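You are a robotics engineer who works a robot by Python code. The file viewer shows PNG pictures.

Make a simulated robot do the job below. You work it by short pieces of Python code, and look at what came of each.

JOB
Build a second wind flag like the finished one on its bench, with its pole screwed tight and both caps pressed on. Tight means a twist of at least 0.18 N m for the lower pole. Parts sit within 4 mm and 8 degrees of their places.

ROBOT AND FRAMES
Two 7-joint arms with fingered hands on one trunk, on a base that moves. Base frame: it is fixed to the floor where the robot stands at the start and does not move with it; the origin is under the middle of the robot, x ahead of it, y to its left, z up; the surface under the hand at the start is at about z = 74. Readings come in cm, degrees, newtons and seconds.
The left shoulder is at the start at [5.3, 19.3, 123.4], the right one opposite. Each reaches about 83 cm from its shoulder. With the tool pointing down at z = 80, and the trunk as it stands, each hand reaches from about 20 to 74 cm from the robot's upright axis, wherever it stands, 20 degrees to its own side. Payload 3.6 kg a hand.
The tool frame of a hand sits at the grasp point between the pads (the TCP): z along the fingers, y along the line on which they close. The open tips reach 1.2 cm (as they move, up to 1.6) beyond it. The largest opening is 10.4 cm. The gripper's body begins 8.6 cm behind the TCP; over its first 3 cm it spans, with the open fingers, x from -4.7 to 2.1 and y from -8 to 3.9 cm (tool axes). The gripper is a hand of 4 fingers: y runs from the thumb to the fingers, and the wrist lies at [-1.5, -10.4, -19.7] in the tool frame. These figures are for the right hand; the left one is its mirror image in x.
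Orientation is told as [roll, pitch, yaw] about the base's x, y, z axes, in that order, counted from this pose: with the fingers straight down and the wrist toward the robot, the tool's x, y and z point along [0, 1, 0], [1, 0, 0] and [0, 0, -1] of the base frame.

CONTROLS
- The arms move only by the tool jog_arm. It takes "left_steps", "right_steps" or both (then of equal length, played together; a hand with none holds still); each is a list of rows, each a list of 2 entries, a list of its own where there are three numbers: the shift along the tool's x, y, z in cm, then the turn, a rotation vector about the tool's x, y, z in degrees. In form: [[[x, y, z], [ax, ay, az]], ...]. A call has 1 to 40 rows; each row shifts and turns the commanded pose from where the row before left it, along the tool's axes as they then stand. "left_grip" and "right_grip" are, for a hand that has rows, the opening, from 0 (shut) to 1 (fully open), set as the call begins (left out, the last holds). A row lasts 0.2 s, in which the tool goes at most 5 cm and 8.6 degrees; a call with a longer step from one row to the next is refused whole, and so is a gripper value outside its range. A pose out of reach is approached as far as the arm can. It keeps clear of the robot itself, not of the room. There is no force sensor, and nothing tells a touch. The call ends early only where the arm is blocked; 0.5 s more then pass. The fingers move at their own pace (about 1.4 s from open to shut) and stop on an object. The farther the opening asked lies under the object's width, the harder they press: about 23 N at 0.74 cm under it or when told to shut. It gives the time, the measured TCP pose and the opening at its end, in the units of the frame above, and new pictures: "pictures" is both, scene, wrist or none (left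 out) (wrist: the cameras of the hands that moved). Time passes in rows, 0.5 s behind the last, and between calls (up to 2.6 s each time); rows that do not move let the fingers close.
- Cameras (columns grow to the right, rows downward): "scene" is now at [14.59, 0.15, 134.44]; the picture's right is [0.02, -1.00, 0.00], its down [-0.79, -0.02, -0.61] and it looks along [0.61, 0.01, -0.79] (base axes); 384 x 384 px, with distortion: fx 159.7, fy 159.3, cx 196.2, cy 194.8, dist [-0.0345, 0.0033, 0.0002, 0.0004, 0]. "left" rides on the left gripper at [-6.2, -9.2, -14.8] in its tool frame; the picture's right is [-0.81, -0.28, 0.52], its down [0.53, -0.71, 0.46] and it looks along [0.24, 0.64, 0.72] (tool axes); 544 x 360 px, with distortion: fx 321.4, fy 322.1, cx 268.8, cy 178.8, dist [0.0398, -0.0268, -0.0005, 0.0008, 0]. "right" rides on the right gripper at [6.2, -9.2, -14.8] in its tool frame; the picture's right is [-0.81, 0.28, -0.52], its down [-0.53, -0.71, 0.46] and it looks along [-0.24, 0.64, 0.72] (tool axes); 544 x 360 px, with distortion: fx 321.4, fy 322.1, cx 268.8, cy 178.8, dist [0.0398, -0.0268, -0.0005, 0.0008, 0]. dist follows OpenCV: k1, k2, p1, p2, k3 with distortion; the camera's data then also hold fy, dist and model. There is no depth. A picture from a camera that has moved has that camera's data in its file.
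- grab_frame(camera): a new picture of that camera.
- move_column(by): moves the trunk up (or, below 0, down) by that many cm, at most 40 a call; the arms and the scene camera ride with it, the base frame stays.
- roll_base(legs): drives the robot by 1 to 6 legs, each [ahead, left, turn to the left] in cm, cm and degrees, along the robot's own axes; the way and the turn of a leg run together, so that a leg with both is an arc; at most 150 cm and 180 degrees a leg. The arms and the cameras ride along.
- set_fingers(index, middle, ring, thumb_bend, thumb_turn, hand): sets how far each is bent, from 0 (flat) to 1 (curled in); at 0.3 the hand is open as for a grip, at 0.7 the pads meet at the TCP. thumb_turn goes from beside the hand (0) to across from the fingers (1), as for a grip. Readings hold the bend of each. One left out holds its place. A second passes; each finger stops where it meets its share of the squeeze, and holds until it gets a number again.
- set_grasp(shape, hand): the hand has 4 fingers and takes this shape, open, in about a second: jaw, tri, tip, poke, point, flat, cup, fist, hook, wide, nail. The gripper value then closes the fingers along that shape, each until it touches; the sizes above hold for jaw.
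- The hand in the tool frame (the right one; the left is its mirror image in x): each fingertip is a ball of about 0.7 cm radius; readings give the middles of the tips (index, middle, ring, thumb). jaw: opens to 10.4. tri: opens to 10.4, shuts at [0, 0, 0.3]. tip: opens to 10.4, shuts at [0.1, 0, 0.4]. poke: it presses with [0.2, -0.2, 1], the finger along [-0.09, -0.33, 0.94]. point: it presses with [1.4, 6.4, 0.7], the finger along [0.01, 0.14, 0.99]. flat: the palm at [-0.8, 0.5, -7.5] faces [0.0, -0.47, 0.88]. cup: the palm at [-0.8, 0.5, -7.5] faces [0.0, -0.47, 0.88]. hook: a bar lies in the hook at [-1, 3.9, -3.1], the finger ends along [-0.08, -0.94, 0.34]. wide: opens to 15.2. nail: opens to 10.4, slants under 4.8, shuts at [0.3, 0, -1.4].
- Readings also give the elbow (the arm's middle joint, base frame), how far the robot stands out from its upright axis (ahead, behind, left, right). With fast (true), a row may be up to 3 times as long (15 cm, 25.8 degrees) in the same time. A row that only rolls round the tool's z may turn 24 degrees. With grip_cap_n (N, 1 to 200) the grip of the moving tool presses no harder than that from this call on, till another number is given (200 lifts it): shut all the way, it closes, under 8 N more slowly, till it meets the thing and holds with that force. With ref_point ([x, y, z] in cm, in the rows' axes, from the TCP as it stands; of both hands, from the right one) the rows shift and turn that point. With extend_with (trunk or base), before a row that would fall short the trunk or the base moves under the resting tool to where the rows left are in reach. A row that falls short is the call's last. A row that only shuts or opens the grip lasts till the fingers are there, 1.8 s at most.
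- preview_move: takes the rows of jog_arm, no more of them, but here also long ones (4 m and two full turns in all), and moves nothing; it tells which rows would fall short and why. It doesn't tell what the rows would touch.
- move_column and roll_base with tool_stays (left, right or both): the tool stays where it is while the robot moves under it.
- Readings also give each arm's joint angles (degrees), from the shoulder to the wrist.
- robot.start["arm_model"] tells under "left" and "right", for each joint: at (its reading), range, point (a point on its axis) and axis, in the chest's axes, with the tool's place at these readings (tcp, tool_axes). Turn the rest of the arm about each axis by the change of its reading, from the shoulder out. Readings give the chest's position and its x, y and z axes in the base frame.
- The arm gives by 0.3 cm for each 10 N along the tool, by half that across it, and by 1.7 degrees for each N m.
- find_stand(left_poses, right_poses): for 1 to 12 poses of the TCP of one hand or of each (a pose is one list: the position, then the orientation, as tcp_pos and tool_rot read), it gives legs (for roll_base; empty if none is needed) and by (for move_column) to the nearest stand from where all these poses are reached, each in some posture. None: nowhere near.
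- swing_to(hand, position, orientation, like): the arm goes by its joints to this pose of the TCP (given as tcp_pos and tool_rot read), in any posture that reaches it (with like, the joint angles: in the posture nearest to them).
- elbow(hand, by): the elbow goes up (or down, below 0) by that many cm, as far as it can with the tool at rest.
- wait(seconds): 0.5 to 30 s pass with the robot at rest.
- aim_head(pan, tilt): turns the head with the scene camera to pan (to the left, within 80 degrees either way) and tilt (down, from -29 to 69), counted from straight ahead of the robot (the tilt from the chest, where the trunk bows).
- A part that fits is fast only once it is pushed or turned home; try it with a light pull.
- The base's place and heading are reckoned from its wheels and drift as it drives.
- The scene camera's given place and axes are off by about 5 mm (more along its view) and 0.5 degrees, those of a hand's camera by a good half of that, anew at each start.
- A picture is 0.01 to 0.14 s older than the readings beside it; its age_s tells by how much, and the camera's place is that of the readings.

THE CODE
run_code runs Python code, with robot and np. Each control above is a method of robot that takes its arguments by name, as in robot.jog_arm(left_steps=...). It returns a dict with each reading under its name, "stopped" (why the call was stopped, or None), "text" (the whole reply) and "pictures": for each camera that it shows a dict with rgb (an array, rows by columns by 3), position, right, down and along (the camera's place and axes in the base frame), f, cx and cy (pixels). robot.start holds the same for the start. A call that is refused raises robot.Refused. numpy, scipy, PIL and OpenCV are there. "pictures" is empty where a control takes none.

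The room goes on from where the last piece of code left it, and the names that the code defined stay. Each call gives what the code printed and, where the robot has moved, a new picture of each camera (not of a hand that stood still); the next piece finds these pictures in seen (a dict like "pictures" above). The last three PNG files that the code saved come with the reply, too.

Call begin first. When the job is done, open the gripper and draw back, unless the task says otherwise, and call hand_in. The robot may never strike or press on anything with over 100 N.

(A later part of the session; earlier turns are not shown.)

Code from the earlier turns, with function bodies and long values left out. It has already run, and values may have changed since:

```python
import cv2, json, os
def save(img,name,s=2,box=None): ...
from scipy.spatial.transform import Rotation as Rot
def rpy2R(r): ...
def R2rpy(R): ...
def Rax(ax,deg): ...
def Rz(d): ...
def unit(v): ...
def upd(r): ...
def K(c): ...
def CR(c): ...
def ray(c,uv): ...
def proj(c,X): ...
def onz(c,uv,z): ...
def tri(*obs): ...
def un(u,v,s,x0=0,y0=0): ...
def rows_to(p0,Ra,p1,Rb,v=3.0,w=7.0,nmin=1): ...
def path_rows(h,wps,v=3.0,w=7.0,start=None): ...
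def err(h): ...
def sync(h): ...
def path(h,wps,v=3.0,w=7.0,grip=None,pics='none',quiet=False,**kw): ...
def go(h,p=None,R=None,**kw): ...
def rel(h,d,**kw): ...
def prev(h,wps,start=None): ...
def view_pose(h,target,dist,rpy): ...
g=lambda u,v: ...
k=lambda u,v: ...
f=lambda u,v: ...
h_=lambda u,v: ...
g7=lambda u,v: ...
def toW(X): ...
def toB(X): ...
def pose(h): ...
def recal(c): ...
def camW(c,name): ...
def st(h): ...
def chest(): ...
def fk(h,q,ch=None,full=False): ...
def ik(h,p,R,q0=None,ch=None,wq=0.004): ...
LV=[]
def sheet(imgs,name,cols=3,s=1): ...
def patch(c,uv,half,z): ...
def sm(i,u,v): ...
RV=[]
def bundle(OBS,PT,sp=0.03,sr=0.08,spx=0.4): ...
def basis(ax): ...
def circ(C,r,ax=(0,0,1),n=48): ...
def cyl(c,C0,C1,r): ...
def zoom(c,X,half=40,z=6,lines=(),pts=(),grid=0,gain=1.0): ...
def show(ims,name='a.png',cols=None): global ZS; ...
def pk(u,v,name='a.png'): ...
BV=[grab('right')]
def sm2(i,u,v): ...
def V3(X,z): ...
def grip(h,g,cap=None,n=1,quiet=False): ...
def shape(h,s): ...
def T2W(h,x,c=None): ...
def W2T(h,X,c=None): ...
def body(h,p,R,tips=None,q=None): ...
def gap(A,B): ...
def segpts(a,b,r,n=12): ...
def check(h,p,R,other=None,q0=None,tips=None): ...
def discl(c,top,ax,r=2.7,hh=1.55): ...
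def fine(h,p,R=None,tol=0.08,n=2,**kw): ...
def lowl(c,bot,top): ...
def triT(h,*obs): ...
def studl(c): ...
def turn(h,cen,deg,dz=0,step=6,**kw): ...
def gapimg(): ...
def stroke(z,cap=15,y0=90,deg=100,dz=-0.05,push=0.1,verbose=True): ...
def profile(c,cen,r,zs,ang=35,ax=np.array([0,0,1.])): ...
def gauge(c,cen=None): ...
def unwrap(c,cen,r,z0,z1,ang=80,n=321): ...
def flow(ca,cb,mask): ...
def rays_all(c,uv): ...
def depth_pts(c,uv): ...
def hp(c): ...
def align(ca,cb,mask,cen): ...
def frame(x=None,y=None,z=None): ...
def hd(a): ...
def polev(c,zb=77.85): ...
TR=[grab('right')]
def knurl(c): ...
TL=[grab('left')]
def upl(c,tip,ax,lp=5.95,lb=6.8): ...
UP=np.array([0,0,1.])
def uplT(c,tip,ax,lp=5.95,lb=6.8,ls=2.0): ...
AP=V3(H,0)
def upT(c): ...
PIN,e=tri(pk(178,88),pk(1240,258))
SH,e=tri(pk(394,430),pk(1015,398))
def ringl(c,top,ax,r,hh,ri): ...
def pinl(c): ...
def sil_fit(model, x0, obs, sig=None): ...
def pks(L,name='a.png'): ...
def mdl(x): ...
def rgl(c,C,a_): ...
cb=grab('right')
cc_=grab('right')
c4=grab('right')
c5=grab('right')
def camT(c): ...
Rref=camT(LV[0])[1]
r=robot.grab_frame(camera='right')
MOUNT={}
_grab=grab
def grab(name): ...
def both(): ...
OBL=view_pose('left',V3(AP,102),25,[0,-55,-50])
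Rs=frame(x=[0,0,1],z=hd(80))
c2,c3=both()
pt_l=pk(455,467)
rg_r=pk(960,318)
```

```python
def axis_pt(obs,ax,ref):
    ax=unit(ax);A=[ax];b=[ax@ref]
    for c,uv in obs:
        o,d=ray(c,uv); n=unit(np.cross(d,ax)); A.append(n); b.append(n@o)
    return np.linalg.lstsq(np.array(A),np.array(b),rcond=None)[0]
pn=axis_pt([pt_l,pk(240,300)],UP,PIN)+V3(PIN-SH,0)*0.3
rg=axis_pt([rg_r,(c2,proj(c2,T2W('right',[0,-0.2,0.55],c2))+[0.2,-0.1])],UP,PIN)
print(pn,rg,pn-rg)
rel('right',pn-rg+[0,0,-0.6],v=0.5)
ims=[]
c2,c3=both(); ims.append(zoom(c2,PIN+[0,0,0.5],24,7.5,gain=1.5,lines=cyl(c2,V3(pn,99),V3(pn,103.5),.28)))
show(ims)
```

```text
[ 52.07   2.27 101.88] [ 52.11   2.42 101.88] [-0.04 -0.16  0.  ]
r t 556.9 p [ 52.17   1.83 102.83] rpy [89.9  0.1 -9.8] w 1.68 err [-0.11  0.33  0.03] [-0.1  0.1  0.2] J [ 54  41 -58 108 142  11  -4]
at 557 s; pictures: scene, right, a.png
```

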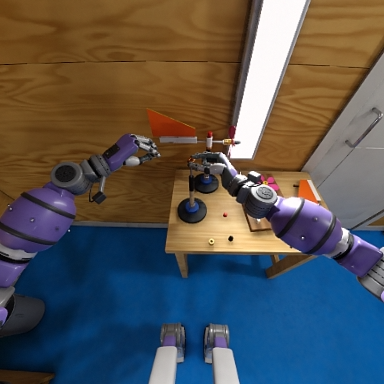

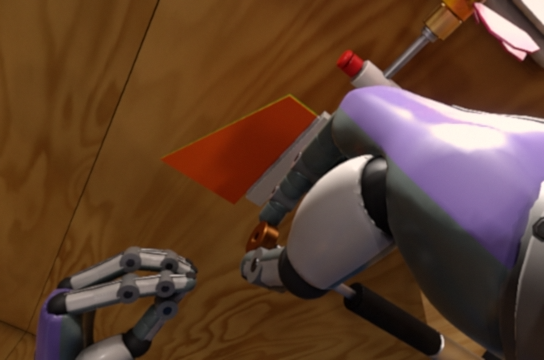

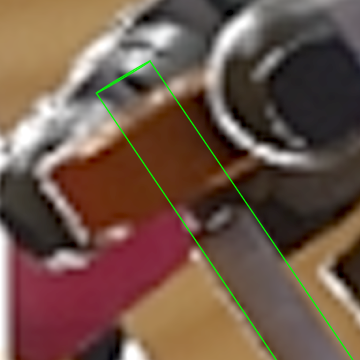

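```python
def latdir(c,X,ax=UP): return unit(np.cross(np.array(X)-c['position'],ax))   # image-right, across the axis
rel('right',latdir(c2,PIN)*0.05,quiet=True)
ims=[];im2=[]
def chg(a,b,box=(245,215,282,255)):
    x0,y0,x1,y1=box; A=a['rgb'][y0:y1,x0:x1].astype(np.float32).mean(2);B_=b['rgb'][y0:y1,x0:x1].astype(np.float32).mean(2)
    w=np.eye(2,3,dtype=np.float32)
    try: cc,w=cv2.findTransformECC(A,B_,w,cv2.MOTION_TRANSLATION,(3,60,1e-5),None,1)
    except Exception: return 9,9,0
    return round(float(w[0,2]),2),round(float(w[1,2]),2),round(cc,3)
ref=grab('right'); CL=[];CRr=[]
for i in range(4):
    rel('right',[0,0,-0.2],v=0.2); a_,b_=both(); k_=chg(ref,b_); print(k_); CL.append(a_);CRr.append(b_)
    if np.hypot(*k_[:2])>1.2: break
show([zoom(c,PIN+[0,0,0.3],24,7.5,gain=1.5) for c in CL]+[zoom(c,(264,238),24,7.5,gain=1.5) for c in CRr],cols=len(CL))
```

```text
r t 557.7 p [ 52.06   1.66 102.62] rpy [89.9  0.2 -9.9] w 1.68 err [-0.17  0.18  0.02] [-0.1  0.2  0.1] J [ 53  41 -58 108 142  11  -4]
(-0.17, -0.02, 0.982)
r t 558.3 p [ 52.36   1.59 102.36] rpy [89.8  0.2 -9.9] w 1.68 err [ 0.12  0.11 -0.04] [-0.2  0.2  0.1] J [ 53  41 -57 107 141  10  -4]
(-0.26, 0.05, 0.968)
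r t 558.8 p [ 52.32   1.66 102.24] rpy [ 89.9   0.1 -10. ] w 1.68 err [0.08 0.19 0.04] [-0.1  0.1  0. ] J [ 52  41 -57 107 141  10  -4]
(-0.18, 0.05, 0.96)
r t 559.3 p [ 52.19   1.65 101.89] rpy [89.9  0.2 -9.9] w 1.72 err [-0.05  0.17 -0.11] [-0.1  0.2  0.1] J [ 52  40 -56 106 140   9  -4]
(-0.59, 0.29, 0.916)
at 559 s; pictures: scene, right, a.png
```

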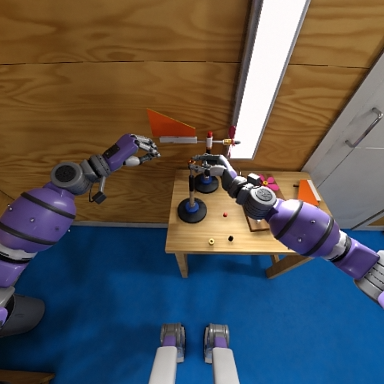

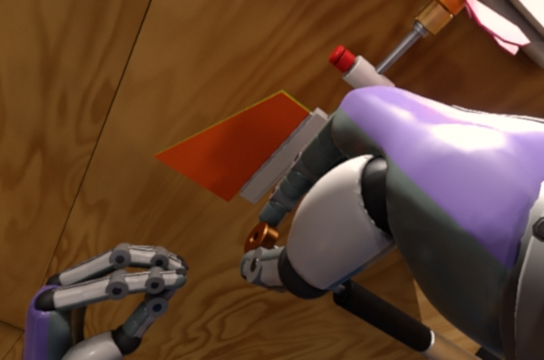

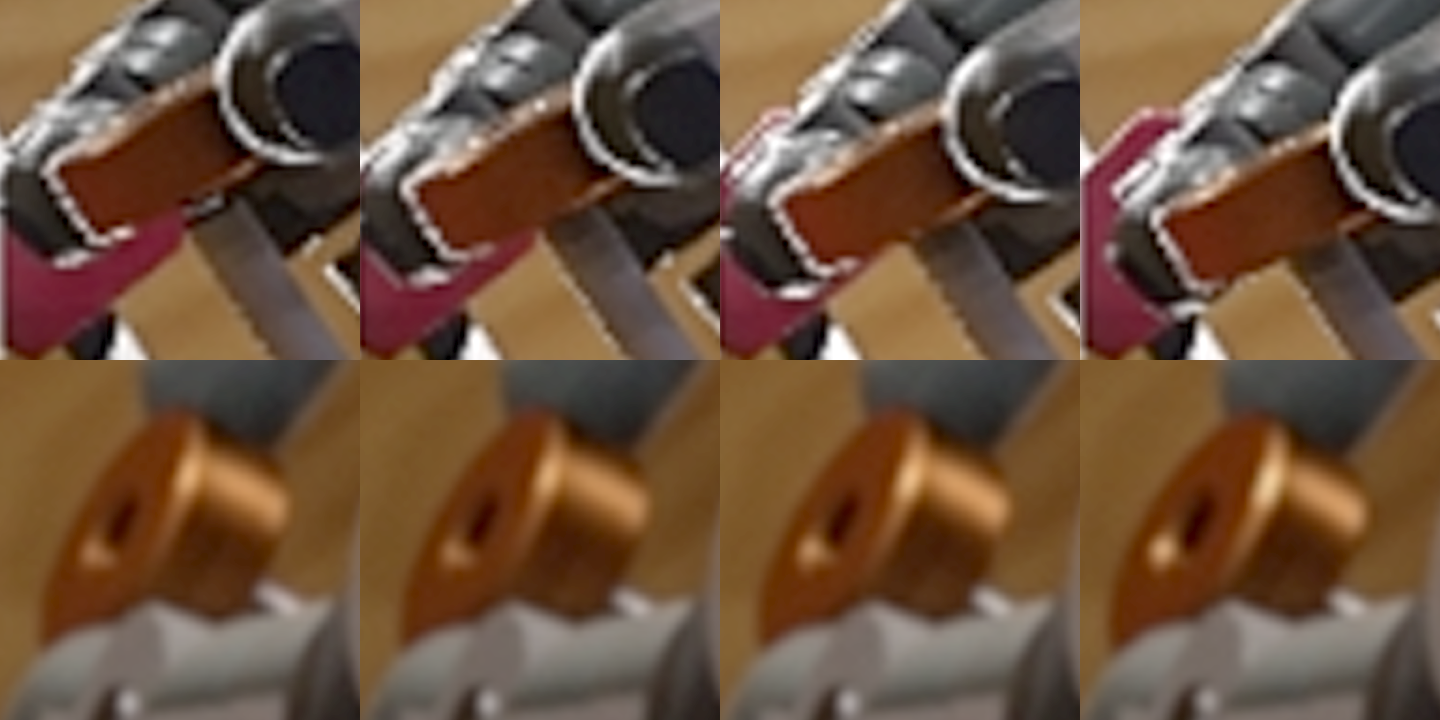

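```python
CL=[];CRr=[]
for i in range(3):
    rel('right',[0,0,-0.35],v=0.2); a_,b_=both(); k_=chg(ref,b_); print(k_); CL.append(a_);CRr.append(b_)
    if np.hypot(*k_[:2])>3: break
show([zoom(c,PIN+[0,0,-0.3],24,7.5,gain=1.5) for c in CL]+[zoom(c,(264,238),24,7.5,gain=1.5) for c in CRr],cols=len(CL))
```

```text
r t 559.9 p [ 52.23   1.55 101.78] rpy [89.9  0.2 -9.9] w 1.78 err [-0.    0.08  0.13] [-0.1  0.2  0.1] J [ 51  40 -56 106 140   9  -4]
(-1.42, -0.52, 0.906)
r t 560.5 p [ 52.25   1.45 101.42] rpy [89.9  0.2 -9.9] w 1.66 err [ 0.02 -0.02  0.12] [-0.1  0.2  0.1] J [ 50  40 -55 106 139   8  -4]
(-1.15, 0.05, 0.819)
r t 561.3 p [ 52.21   1.62 100.86] rpy [ 89.8   0.1 -10. ] w 1.66 err [-0.02  0.14 -0.09] [-0.2  0.1  0. ] J [ 49  39 -54 105 138   8  -4]
(-0.93, 0.41, 0.819)
at 561 s; pictures: scene, right, a.png
```

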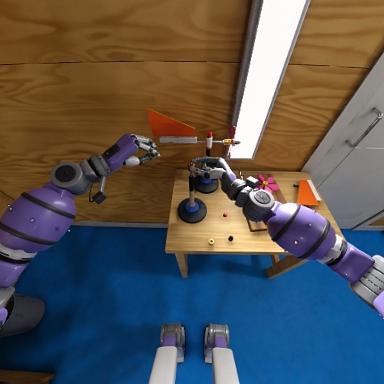

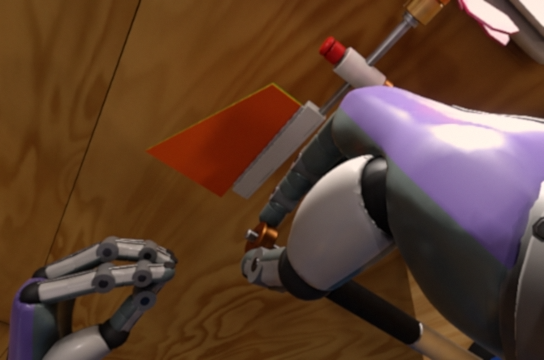

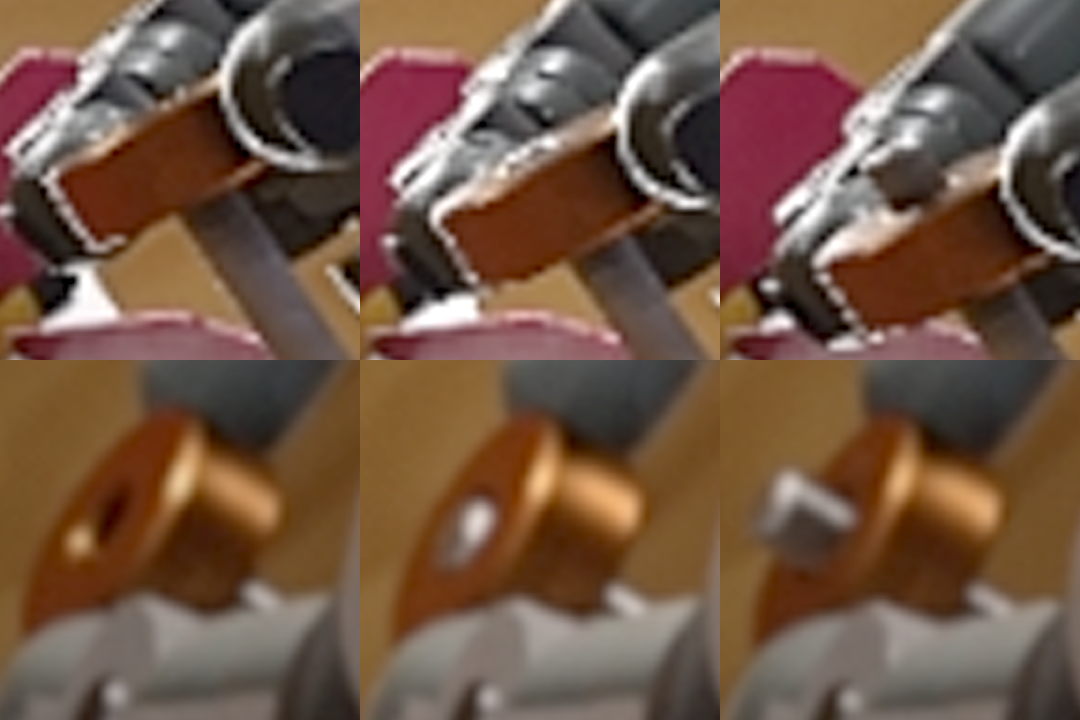

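```python
for i in range(4):
    rel('right',[0,0,-1.05],v=0.35); b_=grab('right'); k_=chg(ref,b_); print(k_)
    if np.hypot(*k_[:2])>4 and k_[2]>0: break
grip('right',0.36)
rel('right',-Rs[:,2]*5,v=1.5)
c2,c3=both()
show([zoom(cc,SH+[0,0,2],hf,500/2/hf,gain=1.3,lines=pinl(cc)) for cc,hf in((c2,62.5),(c3,62.5))])
```

```text
r t 562.2 p [52.24  1.57 99.92] rpy [89.9  0.1 -9.9] w 1.66 err [0.   0.09 0.02] [-0.1  0.1  0.1] J [ 47  37 -52 104 136   6  -4]
(-0.77, 0.27, 0.838)
r t 563.1 p [52.25  1.54 98.83] rpy [89.9  0.1 -9.9] w 1.66 err [ 0.01  0.06 -0.02] [-0.1  0.1  0.1] J [ 45  36 -50 102 135   3  -4]
(-1.14, 0.43, 0.817)
r t 564.2 p [52.2   1.62 97.91] rpy [ 90.    0.2 -10. ] w 1.67 err [-0.04  0.14  0.11] [0.  0.2 0. ] J [ 42  34 -47 100 133   1  -5]
(-1.38, 0.76, 0.809)
r t 565.2 p [52.18  1.67 96.77] rpy [89.9  0.1 -9.9] w 1.67 err [-0.05  0.19  0.02] [-0.1  0.1  0.1] J [ 40  32 -44  98 131  -1  -6]
(-1.17, 0.82, 0.771)
grip 0.36 w 3.64 tips [[0.03, 2.55, 0.45], [-0.86, -0.38, -4.82], [-2.53, -0.64, -5.7], [0.06, -2.69, 0.3]] bend [0.54, 0.93, 0.95, 0.56, 1.0]
r t 568.1 p [51.35 -3.44 96.65] rpy [ 89.9   0.1 -10. ] w 3.64 err [-0.02  0.   -0.1 ] [-0.1  0.1  0. ] J [ 34  36 -36 100 132  -8  -6]
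at 568 s; pictures: scene, right, a.png
```

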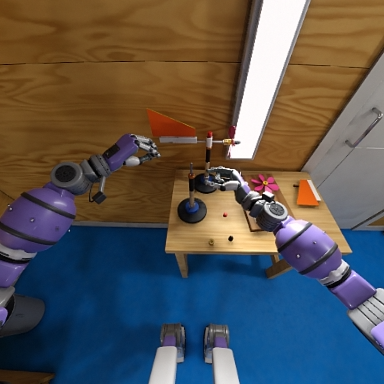

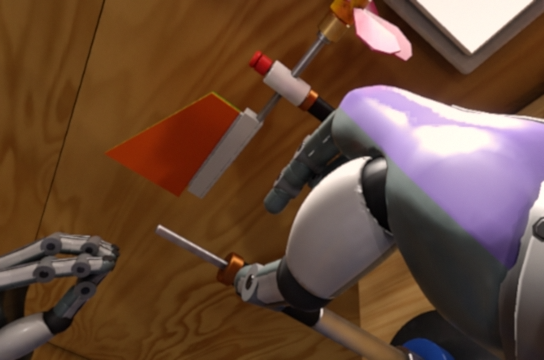

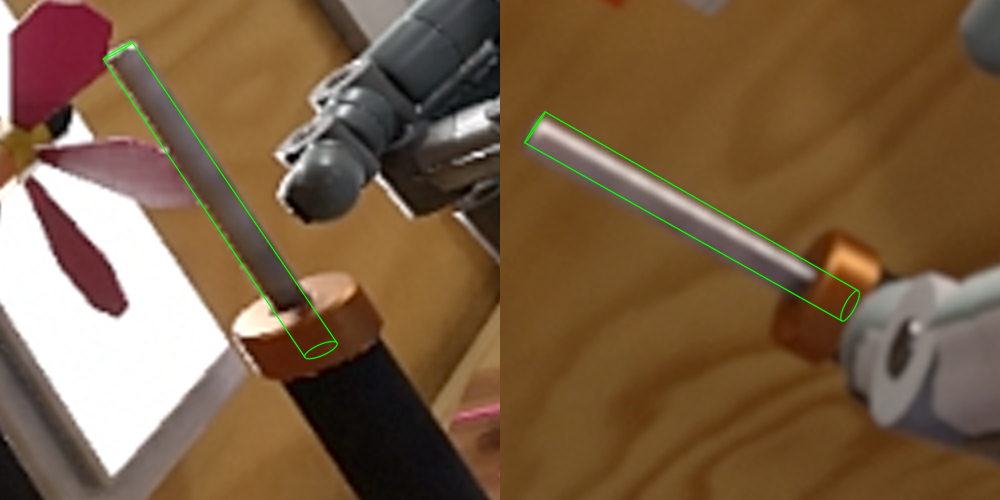

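```python
path('right',[([48,-12,99],None),([48,-24,98],[0,0,50])],v=2.5,w=6,quiet=True)
shape('right','tri'); grip('right',0.36,quiet=True)
AV=[]
for t,d,o in [([59,-23,79],29,[0,-5,15]),([59,-23,79],29,[0,-5,80])]:
    p,R=view_pose('right',t,d,o); check('right',p,R); go('right',p,R,v=2.5,quiet=True); AV.append(grab('right'))
show([zoom(c,[60,-22.5,79],150,2.4,gain=1.2) for c in AV])
```

```text
r [ 55.55 -32.87  88.89] q [ 54  60 -39  92  59 -46   8] e0.00 other39.3 table13.5 {'model': np.float64(16.7), 'wall': np.float64(15.1), 'base': np.float64(30.9)}
r [ 66.48 -30.3   88.89] q [  92   23  -32   11   80  -82 -103] e5.24 other40.4 table13.5 {'model': np.float64(10.4), 'wall': np.float64(4.3), 'base': np.float64(29.8)}
at 579 s; pictures: scene, right, a.png
```

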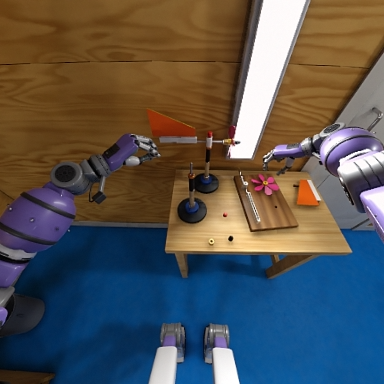

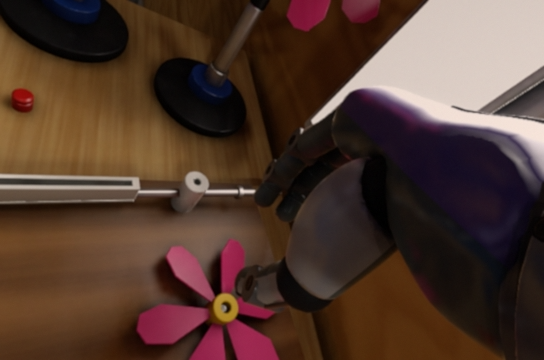

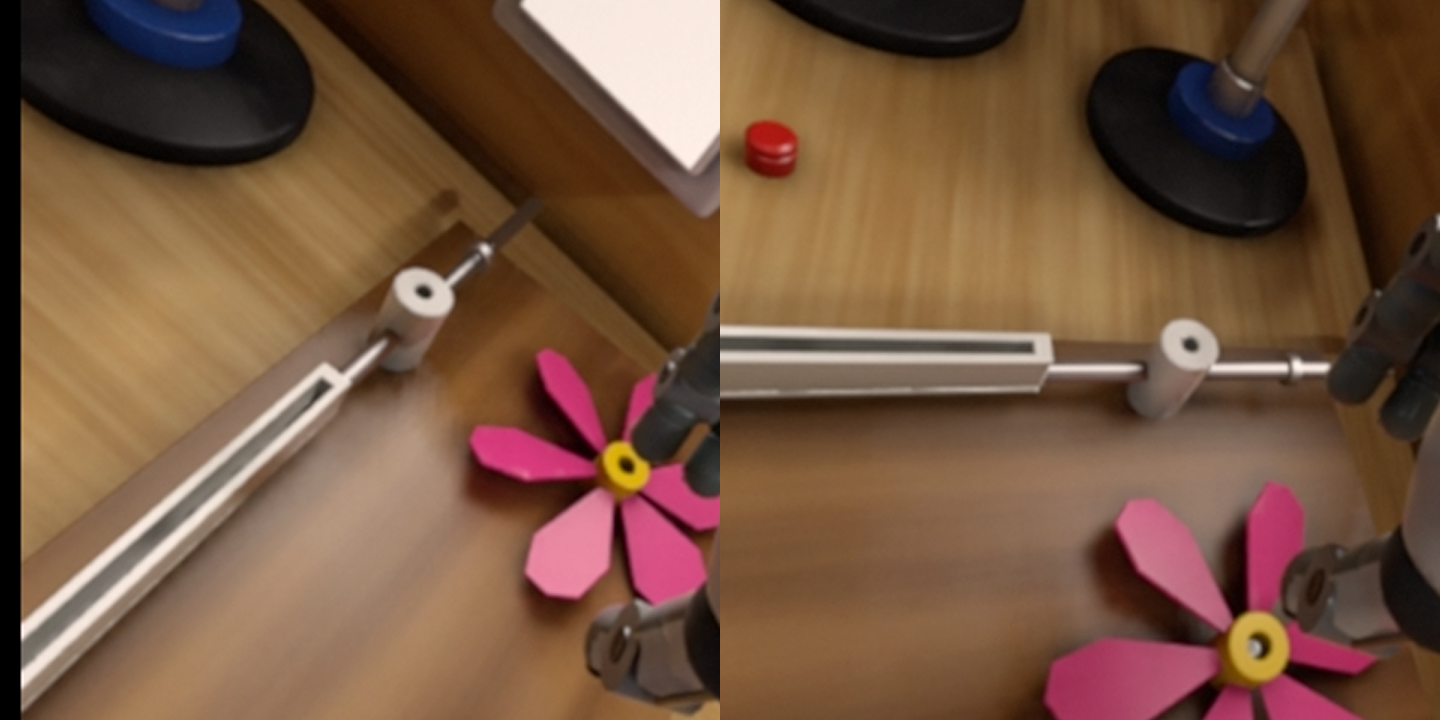

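```python
st('right')
X,e=tri(pk(423,291),pk(1190,344),(LV[4],sm(4,522,655)),(BV[1],sm2(0,113,48))); print('hub',X,e); HUB=X
for n,a_,b_ in[('bar front top L',(326,362),(1050,334)),('bar front top R',(348,378),(1054,361)),('slot front',(326,381),(1033,347)),('collar',(483,253),(1295,369)),('rotor',(627,463),(1259,646))]:
    X,e=tri(pk(*a_),pk(*b_)); print(n,X,e)
c=LV[4]
print('rear top',onz(c,sm(4,755,614),79.35),onz(c,sm(4,758,622),79.35),'front',onz(c,sm(4,577,648),79.35),onz(c,sm(4,580,655),79.35))
sync('right')
go('right',[56,-28,92],[0,0,80],v=2)
```

```text
r t 579.4 p [ 63.22 -31.02  89.14] rpy [ 0.  -5.2 61. ] w 3.78 err [-3.26 -0.71  0.25] [  0.2  -0.1 -19. ] J [ 92  26 -39  10  90 -75 -91]
hub [ 63.48 -22.06  80.27] [0.12 0.05 0.1  0.03]
bar front top L [ 58.8  -22.    79.47] [0.06 0.06]
bar front top R [ 59.03 -22.84  79.22] [0.01 0.01]
slot front [ 58.3  -22.53  79.38] [0.04 0.04]
collar [ 69.17 -21.34  78.37] [0.04 0.04]
rotor [ 65.91 -32.36  78.22] [0.01 0.01]
rear top [ 44.87 -24.67  79.35] [ 44.68 -23.52  79.35] front [ 59.02 -23.57  79.35] [ 58.57 -22.46  79.35]
r t 580.9 p [ 55.95 -27.81  91.78] rpy [ 0.2  0.3 79.6] w 3.77 err [-0.05  0.19 -0.22] [-0.3  0.2 -0.4] J [ 79  43 -48  58  96 -82 -75]
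at 581 s; pictures: scene, right
```

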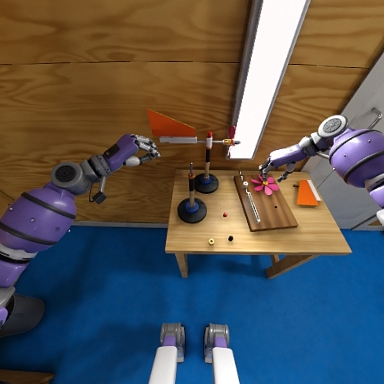

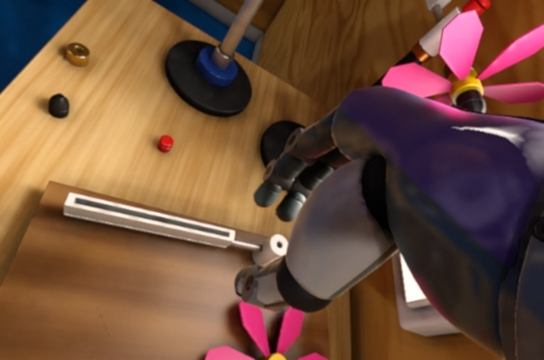

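```python
AV.append(grab('right'))
def box(C0,C1,u,v):
    # prism from C0 to C1 with half-extent vectors u,v
    L=[]
    for C in(C0,C1): L.append(np.array([C+u+v,C+u-v,C-u-v,C-u+v,C+u+v]))
    for a_,b_ in((1,1),(1,-1),(-1,-1),(-1,1)): L.append(np.array([C0+a_*u+b_*v,C1+a_*u+b_*v]))
    return L
VN=dict(hh=3.7,b0=4.6,b1=18.8,bw=0.55,bt=-0.9,bb=-2.9,zs=-1.9,col=5.7,tip=10.2)
def vanel(c,top,n,u=UP):
    s=np.cross(u,n); g=VN; mid=top+u*(g['bt']+g['bb'])/2; sh=top+u*g['zs']
    return cyl(c,top,top-u*g['hh'],1.1)+[circ(top,.35,u)]+box(mid-n*g['b0'],mid-n*g['b1'],s*g['bw'],u*(g['bt']-g['bb'])/2)+[circ(sh+n*g['col'],.55,n)]+cyl(c,sh+n*g['col'],sh+n*g['tip'],.27)
VH=6.5
show([zoom(c,[58,-22.5,79],150,2.4,gain=1.2,lines=vanel(c,HUB,hd(VH))) for c in (AV[2],LV[4],AV[0],AV[1])])
for s_ in(6.5,7.5,9): check('right',V3(HUB-hd(VH)*s_,78.9),[0,0,VH+90])
```

```text
r [ 57.02 -22.79  78.9 ] q [  84   17  -52   11   92  -81 -114] e0.88 other33.8 table3.6 {'model': np.float64(9.3), 'wall': np.float64(11.3), 'base': np.float64(16.8)}
r [ 56.03 -22.91  78.9 ] q [  83   18  -52   13   93  -82 -114] e0.21 other33.8 table3.6 {'model': np.float64(9.9), 'wall': np.float64(12.3), 'base': np.float64(16.8)}
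r [ 54.54 -23.08  78.9 ] q [  76   26  -52   32   94  -81 -105] e0.01 other33.8 table3.6 {'model': np.float64(10.8), 'wall': np.float64(13.8), 'base': np.float64(16.8)}
at 581 s; pictures: a.png
```

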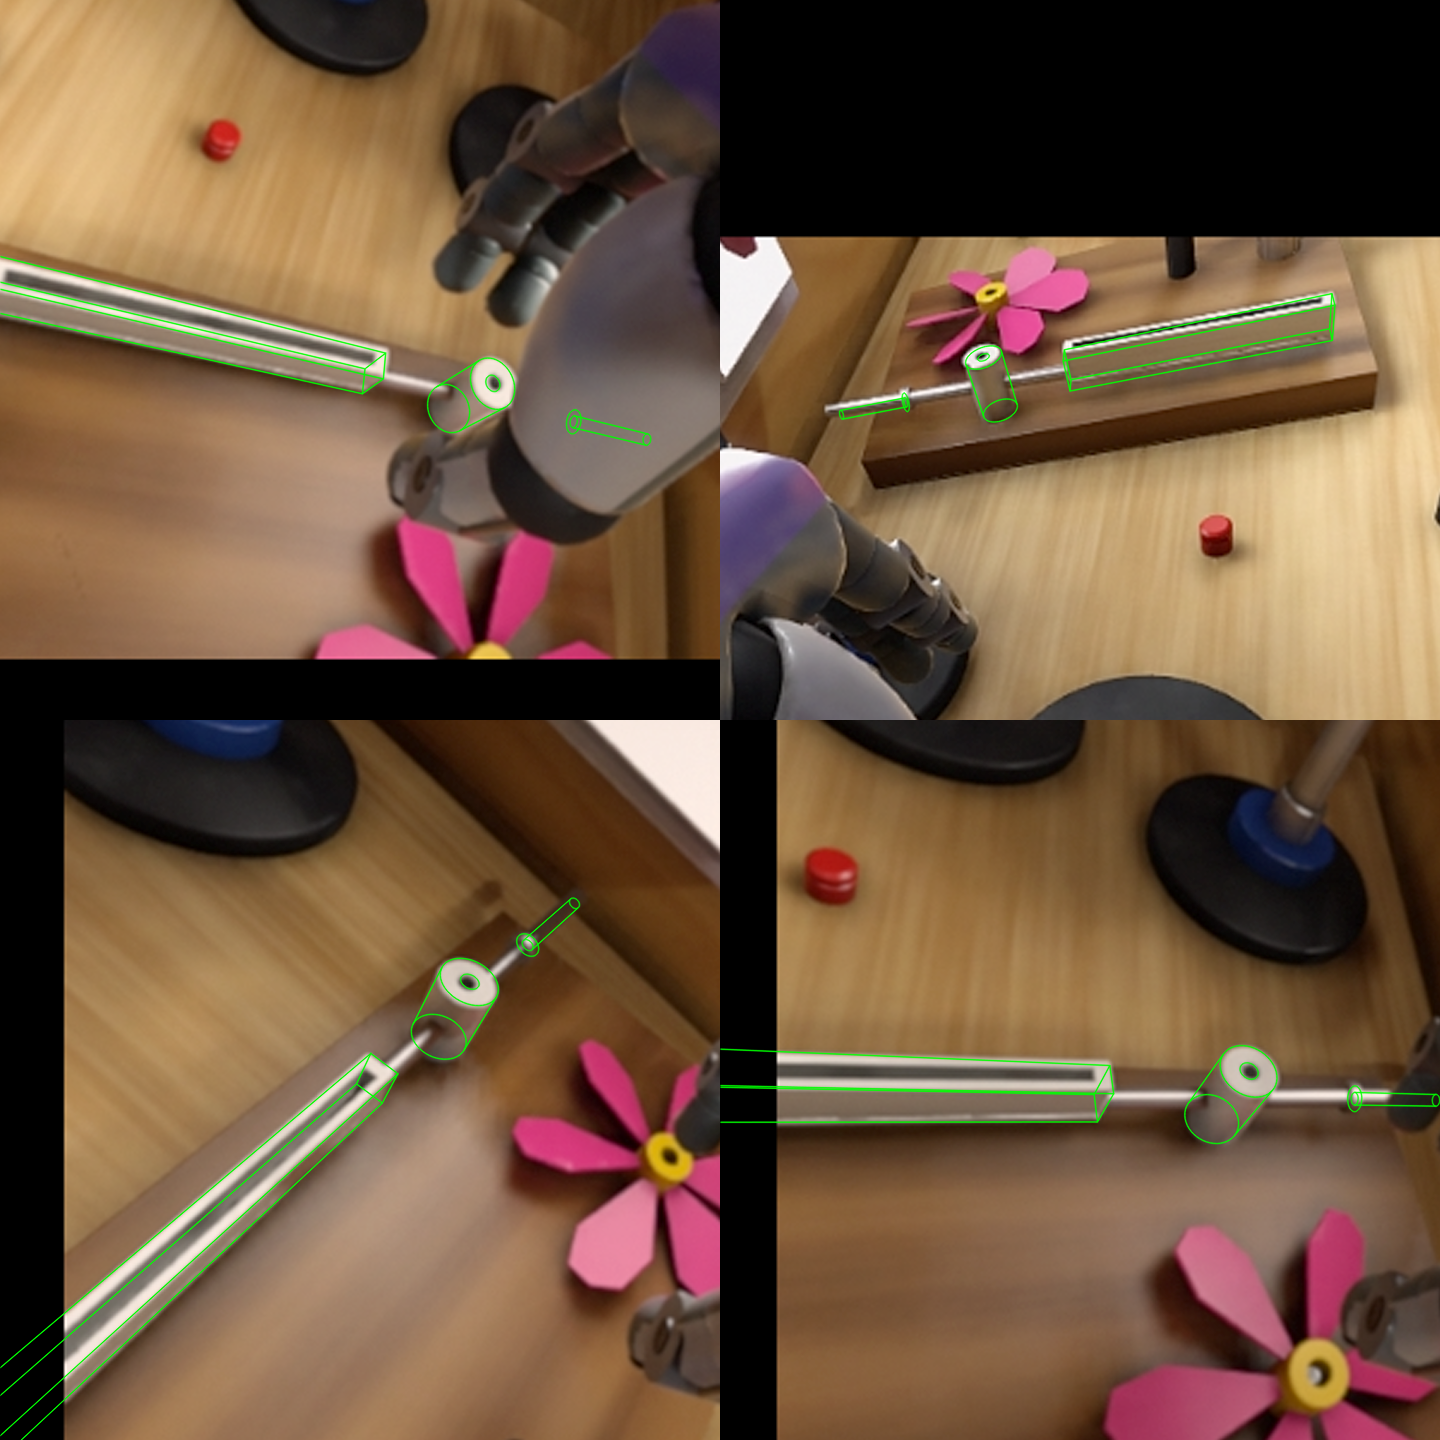

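```python
VN['tip']=11.1
print(chest())
r=upd(robot.move_column(by=-8,tool_stays='both')); print(chest()); st('left'); st('right'); print(r['trunk travel left (down, up)'])
for s_ in(6.5,7.5): check('right',V3(HUB-hd(VH)*s_,78.9),[0,0,VH+90])
```

```text
(array([  3.37,  -0.07, 124.18]), array([[ 0.93, -0.  ,  0.37],
       [ 0.  ,  1.  ,  0.  ],
       [-0.37,  0.  ,  0.93]]))
(array([  5.47,   0.01, 115.84]), array([[ 0.87, -0.  ,  0.49],
       [ 0.  ,  1.  ,  0.  ],
       [-0.49,  0.  ,  0.87]]))
l t 582.8 p [ 53.72  13.19 103.45] rpy [  0.3 -55.1 -50.2] w 0.0 err [ 0.02 -0.04 -0.01] [ 0.  -0.2  0. ] J [ 51  58 -21 117 112 -20 -46]
r t 582.8 p [ 56.06 -27.77  91.91] rpy [-0.2  0.  79.6] w 3.77 err [ 0.06  0.23 -0.09] [-0.  -0.2 -0.4] J [ 90  49 -44  71  98 -89 -64]
[-38.2, 15.4]
r [ 57.02 -22.79  78.9 ] q [ 86  34 -50  51  94 -87 -90] e0.00 other33.9 table3.6 {'model': np.float64(9.3), 'wall': np.float64(11.3), 'base': np.float64(16.8)}
r [ 56.03 -22.91  78.9 ] q [ 84  36 -49  56  94 -86 -88] e0.00 other33.9 table3.6 {'model': np.float64(9.9), 'wall': np.float64(12.3), 'base': np.float64(16.8)}
at 583 s; pictures: scene
```

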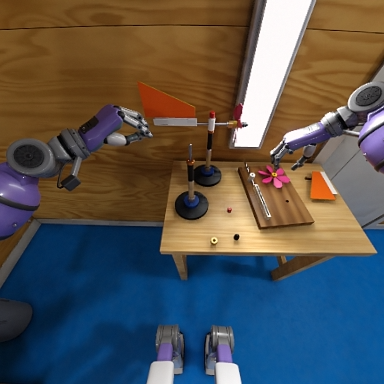

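```python
GP=V3(HUB-hd(VH)*7.0,78.85); Rg=rpy2R([0,0,VH+90])
upd(robot.elbow(hand='right',by=-4))
go('right',GP+[0,0,5],Rg,v=2,grip=0.3,quiet=True)
fine('right',GP,v=1.0)
c2=grab('right')
grip('right',0,cap=14,n=3); c3=grab('right')
show([zoom(c,(270,250),120,3,gain=1.2,lines=vanel(c,HUB,hd(VH))) for c in (c2,c3)])
```

```text
r t 587.0 p [ 56.53 -22.95  78.84] rpy [ 0.2  0.2 96.6] w 3.14 err [ 0.04 -0.01 -0.32] [-0.2  0.2  0.1] J [ 80  30 -32  54  79 -94 -89]
grip 0 w 0.46 tips [[0.87, 0.84, 0.36], [-0.93, 1.01, 0.39], [-2.45, -0.72, -5.96], [-0.01, -1.14, 0.3]] bend [0.69, 0.68, 0.98, 0.68, 1.0]
at 589 s; pictures: scene, right, a.png
```

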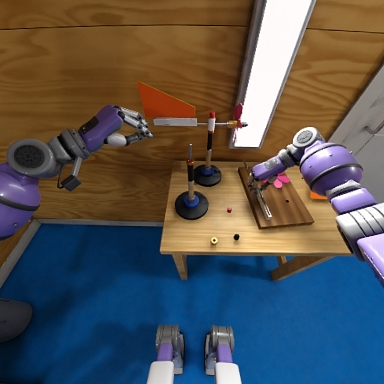

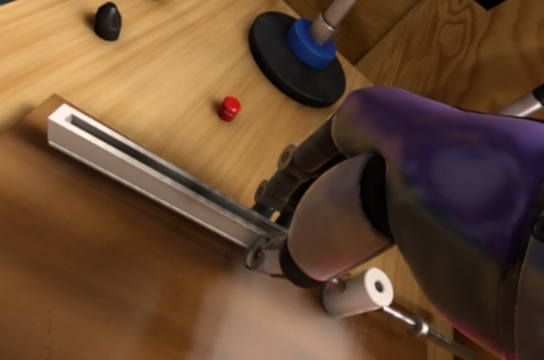

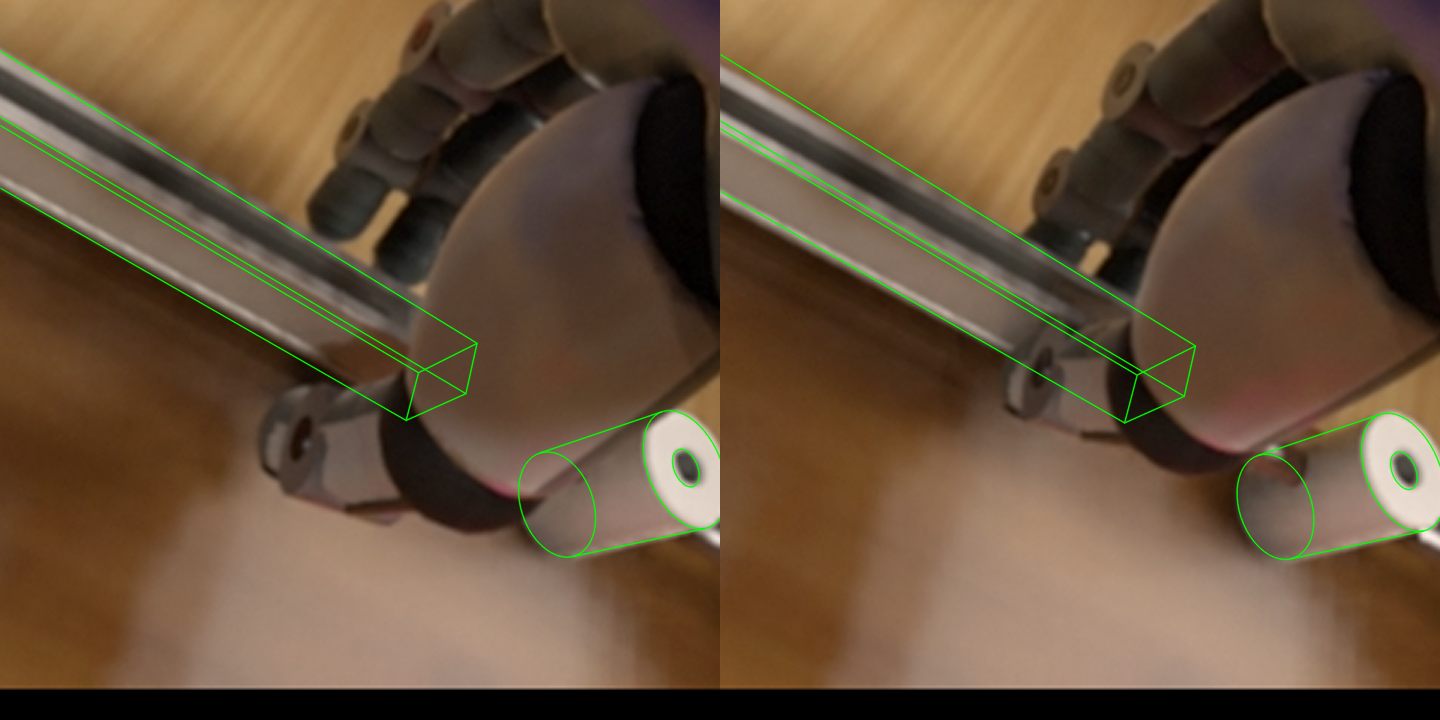

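```python
ref=grab('right'); HB_=(345,262,405,325)
hubT=W2T('right',HUB,ref); nT=ref['tcp']['right'][1].T@hd(VH); uT=ref['tcp']['right'][1].T@UP; print(hubT,nT,uT)
for dz in(0.4,0.6,1,1,1,1):
    rel('right',[0,0,dz],v=0.4); b_=grab('right'); k_=chg(ref,b_,HB_); print(k_)
    if np.hypot(*k_[:2])>5: break
def vaneT(c): R=c['tcp']['right'][1]; return vanel(c,T2W('right',hubT,c),R@nT,R@uT)
m_=cv2.resize(b_['rgb'],None,fx=2,fy=2,interpolation=cv2.INTER_CUBIC)
def full(c,lines=(),s=2,gain=1.0,pts=()):
    m=cv2.resize(c['rgb'],None,fx=s,fy=s,interpolation=cv2.INTER_CUBIC)
    if gain!=1: m=(255*(m/255.)**(1/gain)).astype(np.uint8)
    for L in lines: cv2.polylines(m,[np.round(((proj(c,L)+.5)*s-.5)*16).astype(np.int32)],False,(0,255,0),1,cv2.LINE_AA,4)
    for X in pts: cv2.drawMarker(m,tuple(int(round(t)) for t in (proj(c,X)+.5)*s-.5),(0,255,255),cv2.MARKER_CROSS,9,1)
    return m
save(full(b_,vaneT(b_)),'a.png',1)
```

```text
[-7.04  0.03 -1.25] [-1.  0. -0.] [ 0. -0. -1.]
r t 589.6 p [ 56.56 -22.8   79.32] rpy [ 0.2  0.2 96.6] w 0.41 err [ 0.07  0.13 -0.24] [-0.2  0.2  0.1] J [ 80  30 -31  54  79 -95 -89]
(-4.22, 2.24, 0.958)
r t 590.3 p [ 56.5  -22.87  79.85] rpy [ 0.3  0.2 96.6] w 0.44 err [ 0.01  0.07 -0.31] [-0.2  0.3  0.1] J [ 80  30 -31  55  79 -95 -88]
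(-4.3, 2.69, 0.94)
at 590 s; pictures: scene, right, a.png
```

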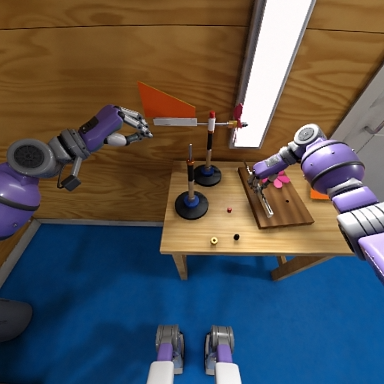

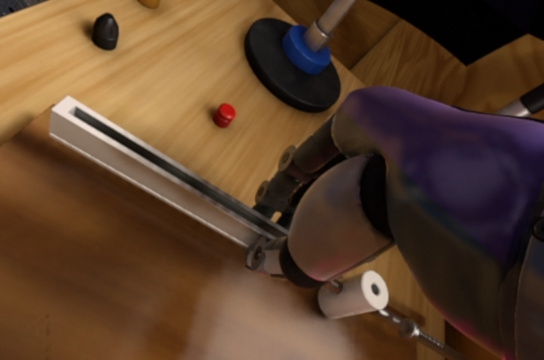

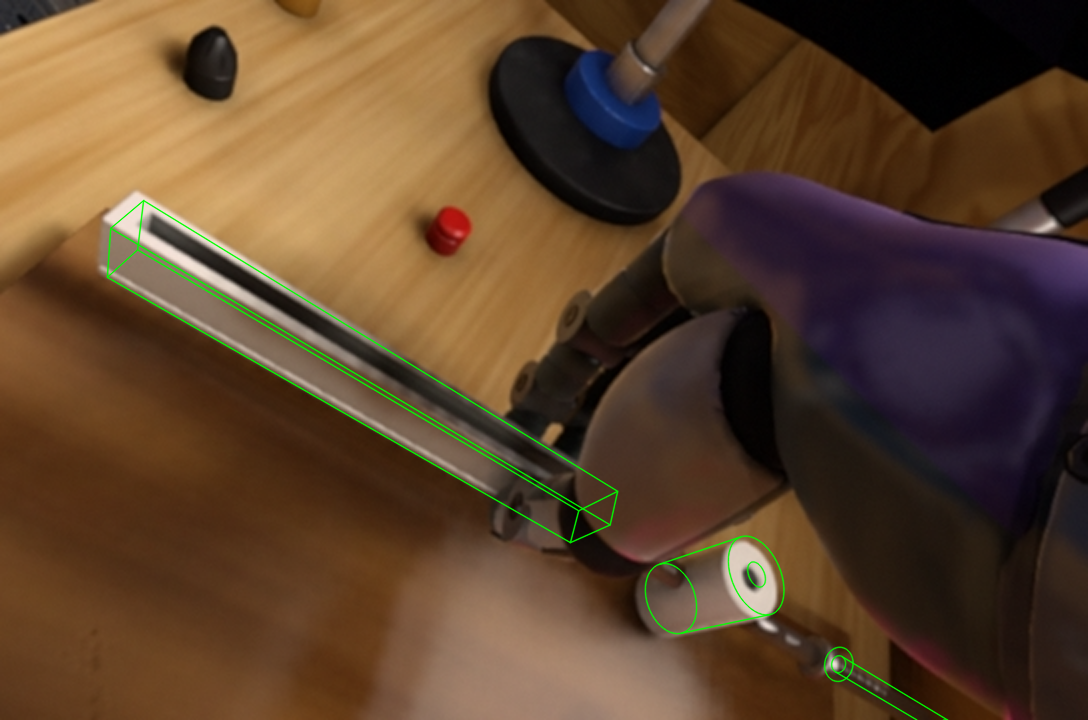

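```python
for dz in(0.6,0.8,0.8,1,1):
    rel('right',[0,0,dz],v=0.4); b_=grab('right'); k_=chg(ref,b_,HB_); print(k_)
    if np.hypot(*k_[:2])>9: break
save(full(b_,vaneT(b_)),'a.png',1)
```

```text
r t 591.2 p [ 56.37 -22.71  80.42] rpy [ 0.2  0.2 96.6] w 0.44 err [-0.12  0.22 -0.34] [-0.2  0.2  0.1] J [ 80  30 -31  56  79 -96 -87]
(-2.91, 3.11, 0.973)
r t 591.8 p [ 56.55 -22.72  81.32] rpy [ 0.2  0.2 96.6] w 0.49 err [ 0.06  0.21 -0.24] [-0.2  0.2  0.1] J [ 81  30 -31  57  80 -97 -86]
(-2.88, 3.12, 0.964)
r t 592.6 p [ 56.55 -22.8   82.12] rpy [ 0.2  0.2 96.6] w 0.38 err [ 0.06  0.14 -0.24] [-0.2  0.2  0.1] J [ 81  31 -30  58  80 -98 -85]
(-2.24, 3.46, 0.882)
r t 593.7 p [ 56.43 -22.8   82.98] rpy [ 0.2  0.2 96.6] w 0.37 err [-0.06  0.13 -0.38] [-0.2  0.2  0.1] J [ 81  31 -30  59  80 -98 -84]
(9, 9, 0)
at 594 s; pictures: scene, right, a.png
```

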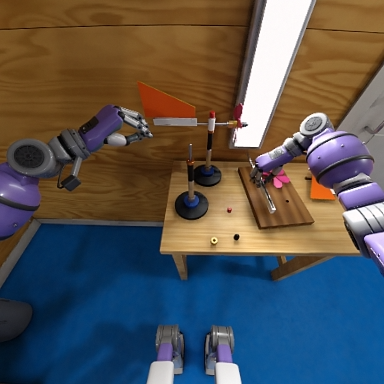

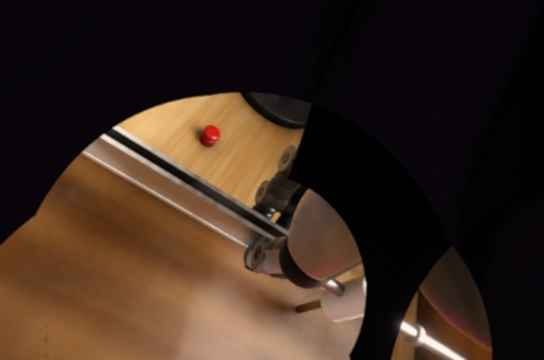

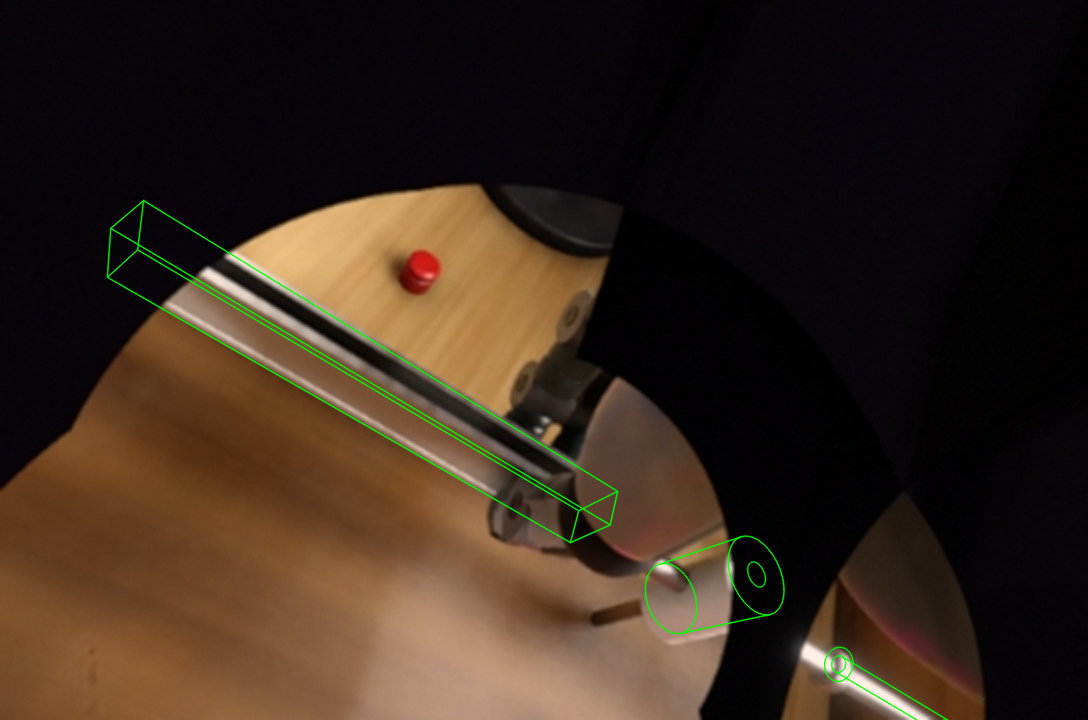

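```python
upd(robot.elbow(hand='right',by=5)); st('right')
rel('right',[0,0,3],v=0.6); b_=grab('right'); print(chg(ref,b_,HB_))
path('right',[([50,-24,88],None),([48,-22,90],[0,0,45])],v=1.5,w=4); b_=grab('right'); print(chg(ref,b_,HB_))
go('left',[46,26,100],[0,-55,-35],v=2.5)
r=upd(robot.move_column(by=12,tool_stays='both')); print(chest()[0]); st('left'); st('right')
b_=grab('right'); save(full(b_,vaneT(b_)),'a.png',1)
for psi in(-10,0,10,20):
    check('right',V3(PIN,106)+hd(psi+90)*7,[0,0,psi])
```

```text
r t 595.0 p [ 56.42 -22.82  82.97] rpy [ 0.2  0.3 96.5] w 0.37 err [-0.07  0.11 -0.39] [-0.3  0.2 -0. ] J [ 93  40 -61  59 104 -84 -84]
r t 596.4 p [ 56.6  -22.77  86.09] rpy [ 0.2  0.3 96.5] w 0.45 err [ 0.11  0.16 -0.27] [-0.3  0.2 -0. ] J [ 95  41 -60  62 104 -87 -81]
(1.2, 10.74, 0.879)
r t 601.0 p [ 48.08 -21.79  89.62] rpy [ 0.1  0.1 45.1] w 0.48 err [ 0.08  0.21 -0.38] [-0.   0.1  0.1] J [ 85  70 -60 116  81 -55  -3]
(0.88, 7.25, 0.873)
l t 603.0 p [ 45.99  26.1  100.05] rpy [ -0.4 -54.9 -34.5] w 0.0 err [-0.01  0.1   0.05] [-0.1  0.2  0.2] J [  1  51  27 127 120 -24 -58]
[  1.12  -0.01 128.42]
l t 605.5 p [46.09 25.93 99.99] rpy [ -0.4 -54.9 -34.4] w 0.0 err [ 0.09 -0.07 -0.01] [-0.1  0.2  0.3] J [  2  33  12 104 121 -37 -83]
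r t 605.5 p [ 47.89 -21.85  89.55] rpy [ 0.2  0.  44.7] w 0.48 err [-0.11  0.15 -0.45] [ 0.1  0.1 -0.3] J [ 68  60 -74  97  77 -39 -12]
r [ 53.42   9.13 106.  ] q [ 90   2 -75  82  36 -97  80] e0.01 other14.8 table30.7 {'model': np.float64(9.5), 'wall': np.float64(17.6), 'base': np.float64(25.8)}
r [ 52.21   9.24 106.  ] q [ 89   5 -74  88  37 -94  73] e0.01 other14.9 table30.7 {'model': np.float64(10.5), 'wall': np.float64(18.7), 'base': np.float64(25.8)}
r [ 50.99   9.13 106.  ] q [ 88   9 -74  93  39 -89  66] e0.01 other15.2 table30.7 {'model': np.float64(11.5), 'wall': np.float64(19.5), 'base': np.float64(25.8)}
r [ 49.82   8.82 106.  ] q [ 88  13 -73  97  43 -85  58] e0.01 other14.9 table30.7 {'model': np.float64(12.3), 'wall': np.float64(20.5), 'base': np.float64(25.8)}
at 605 s; pictures: scene, right, left, a.png
```

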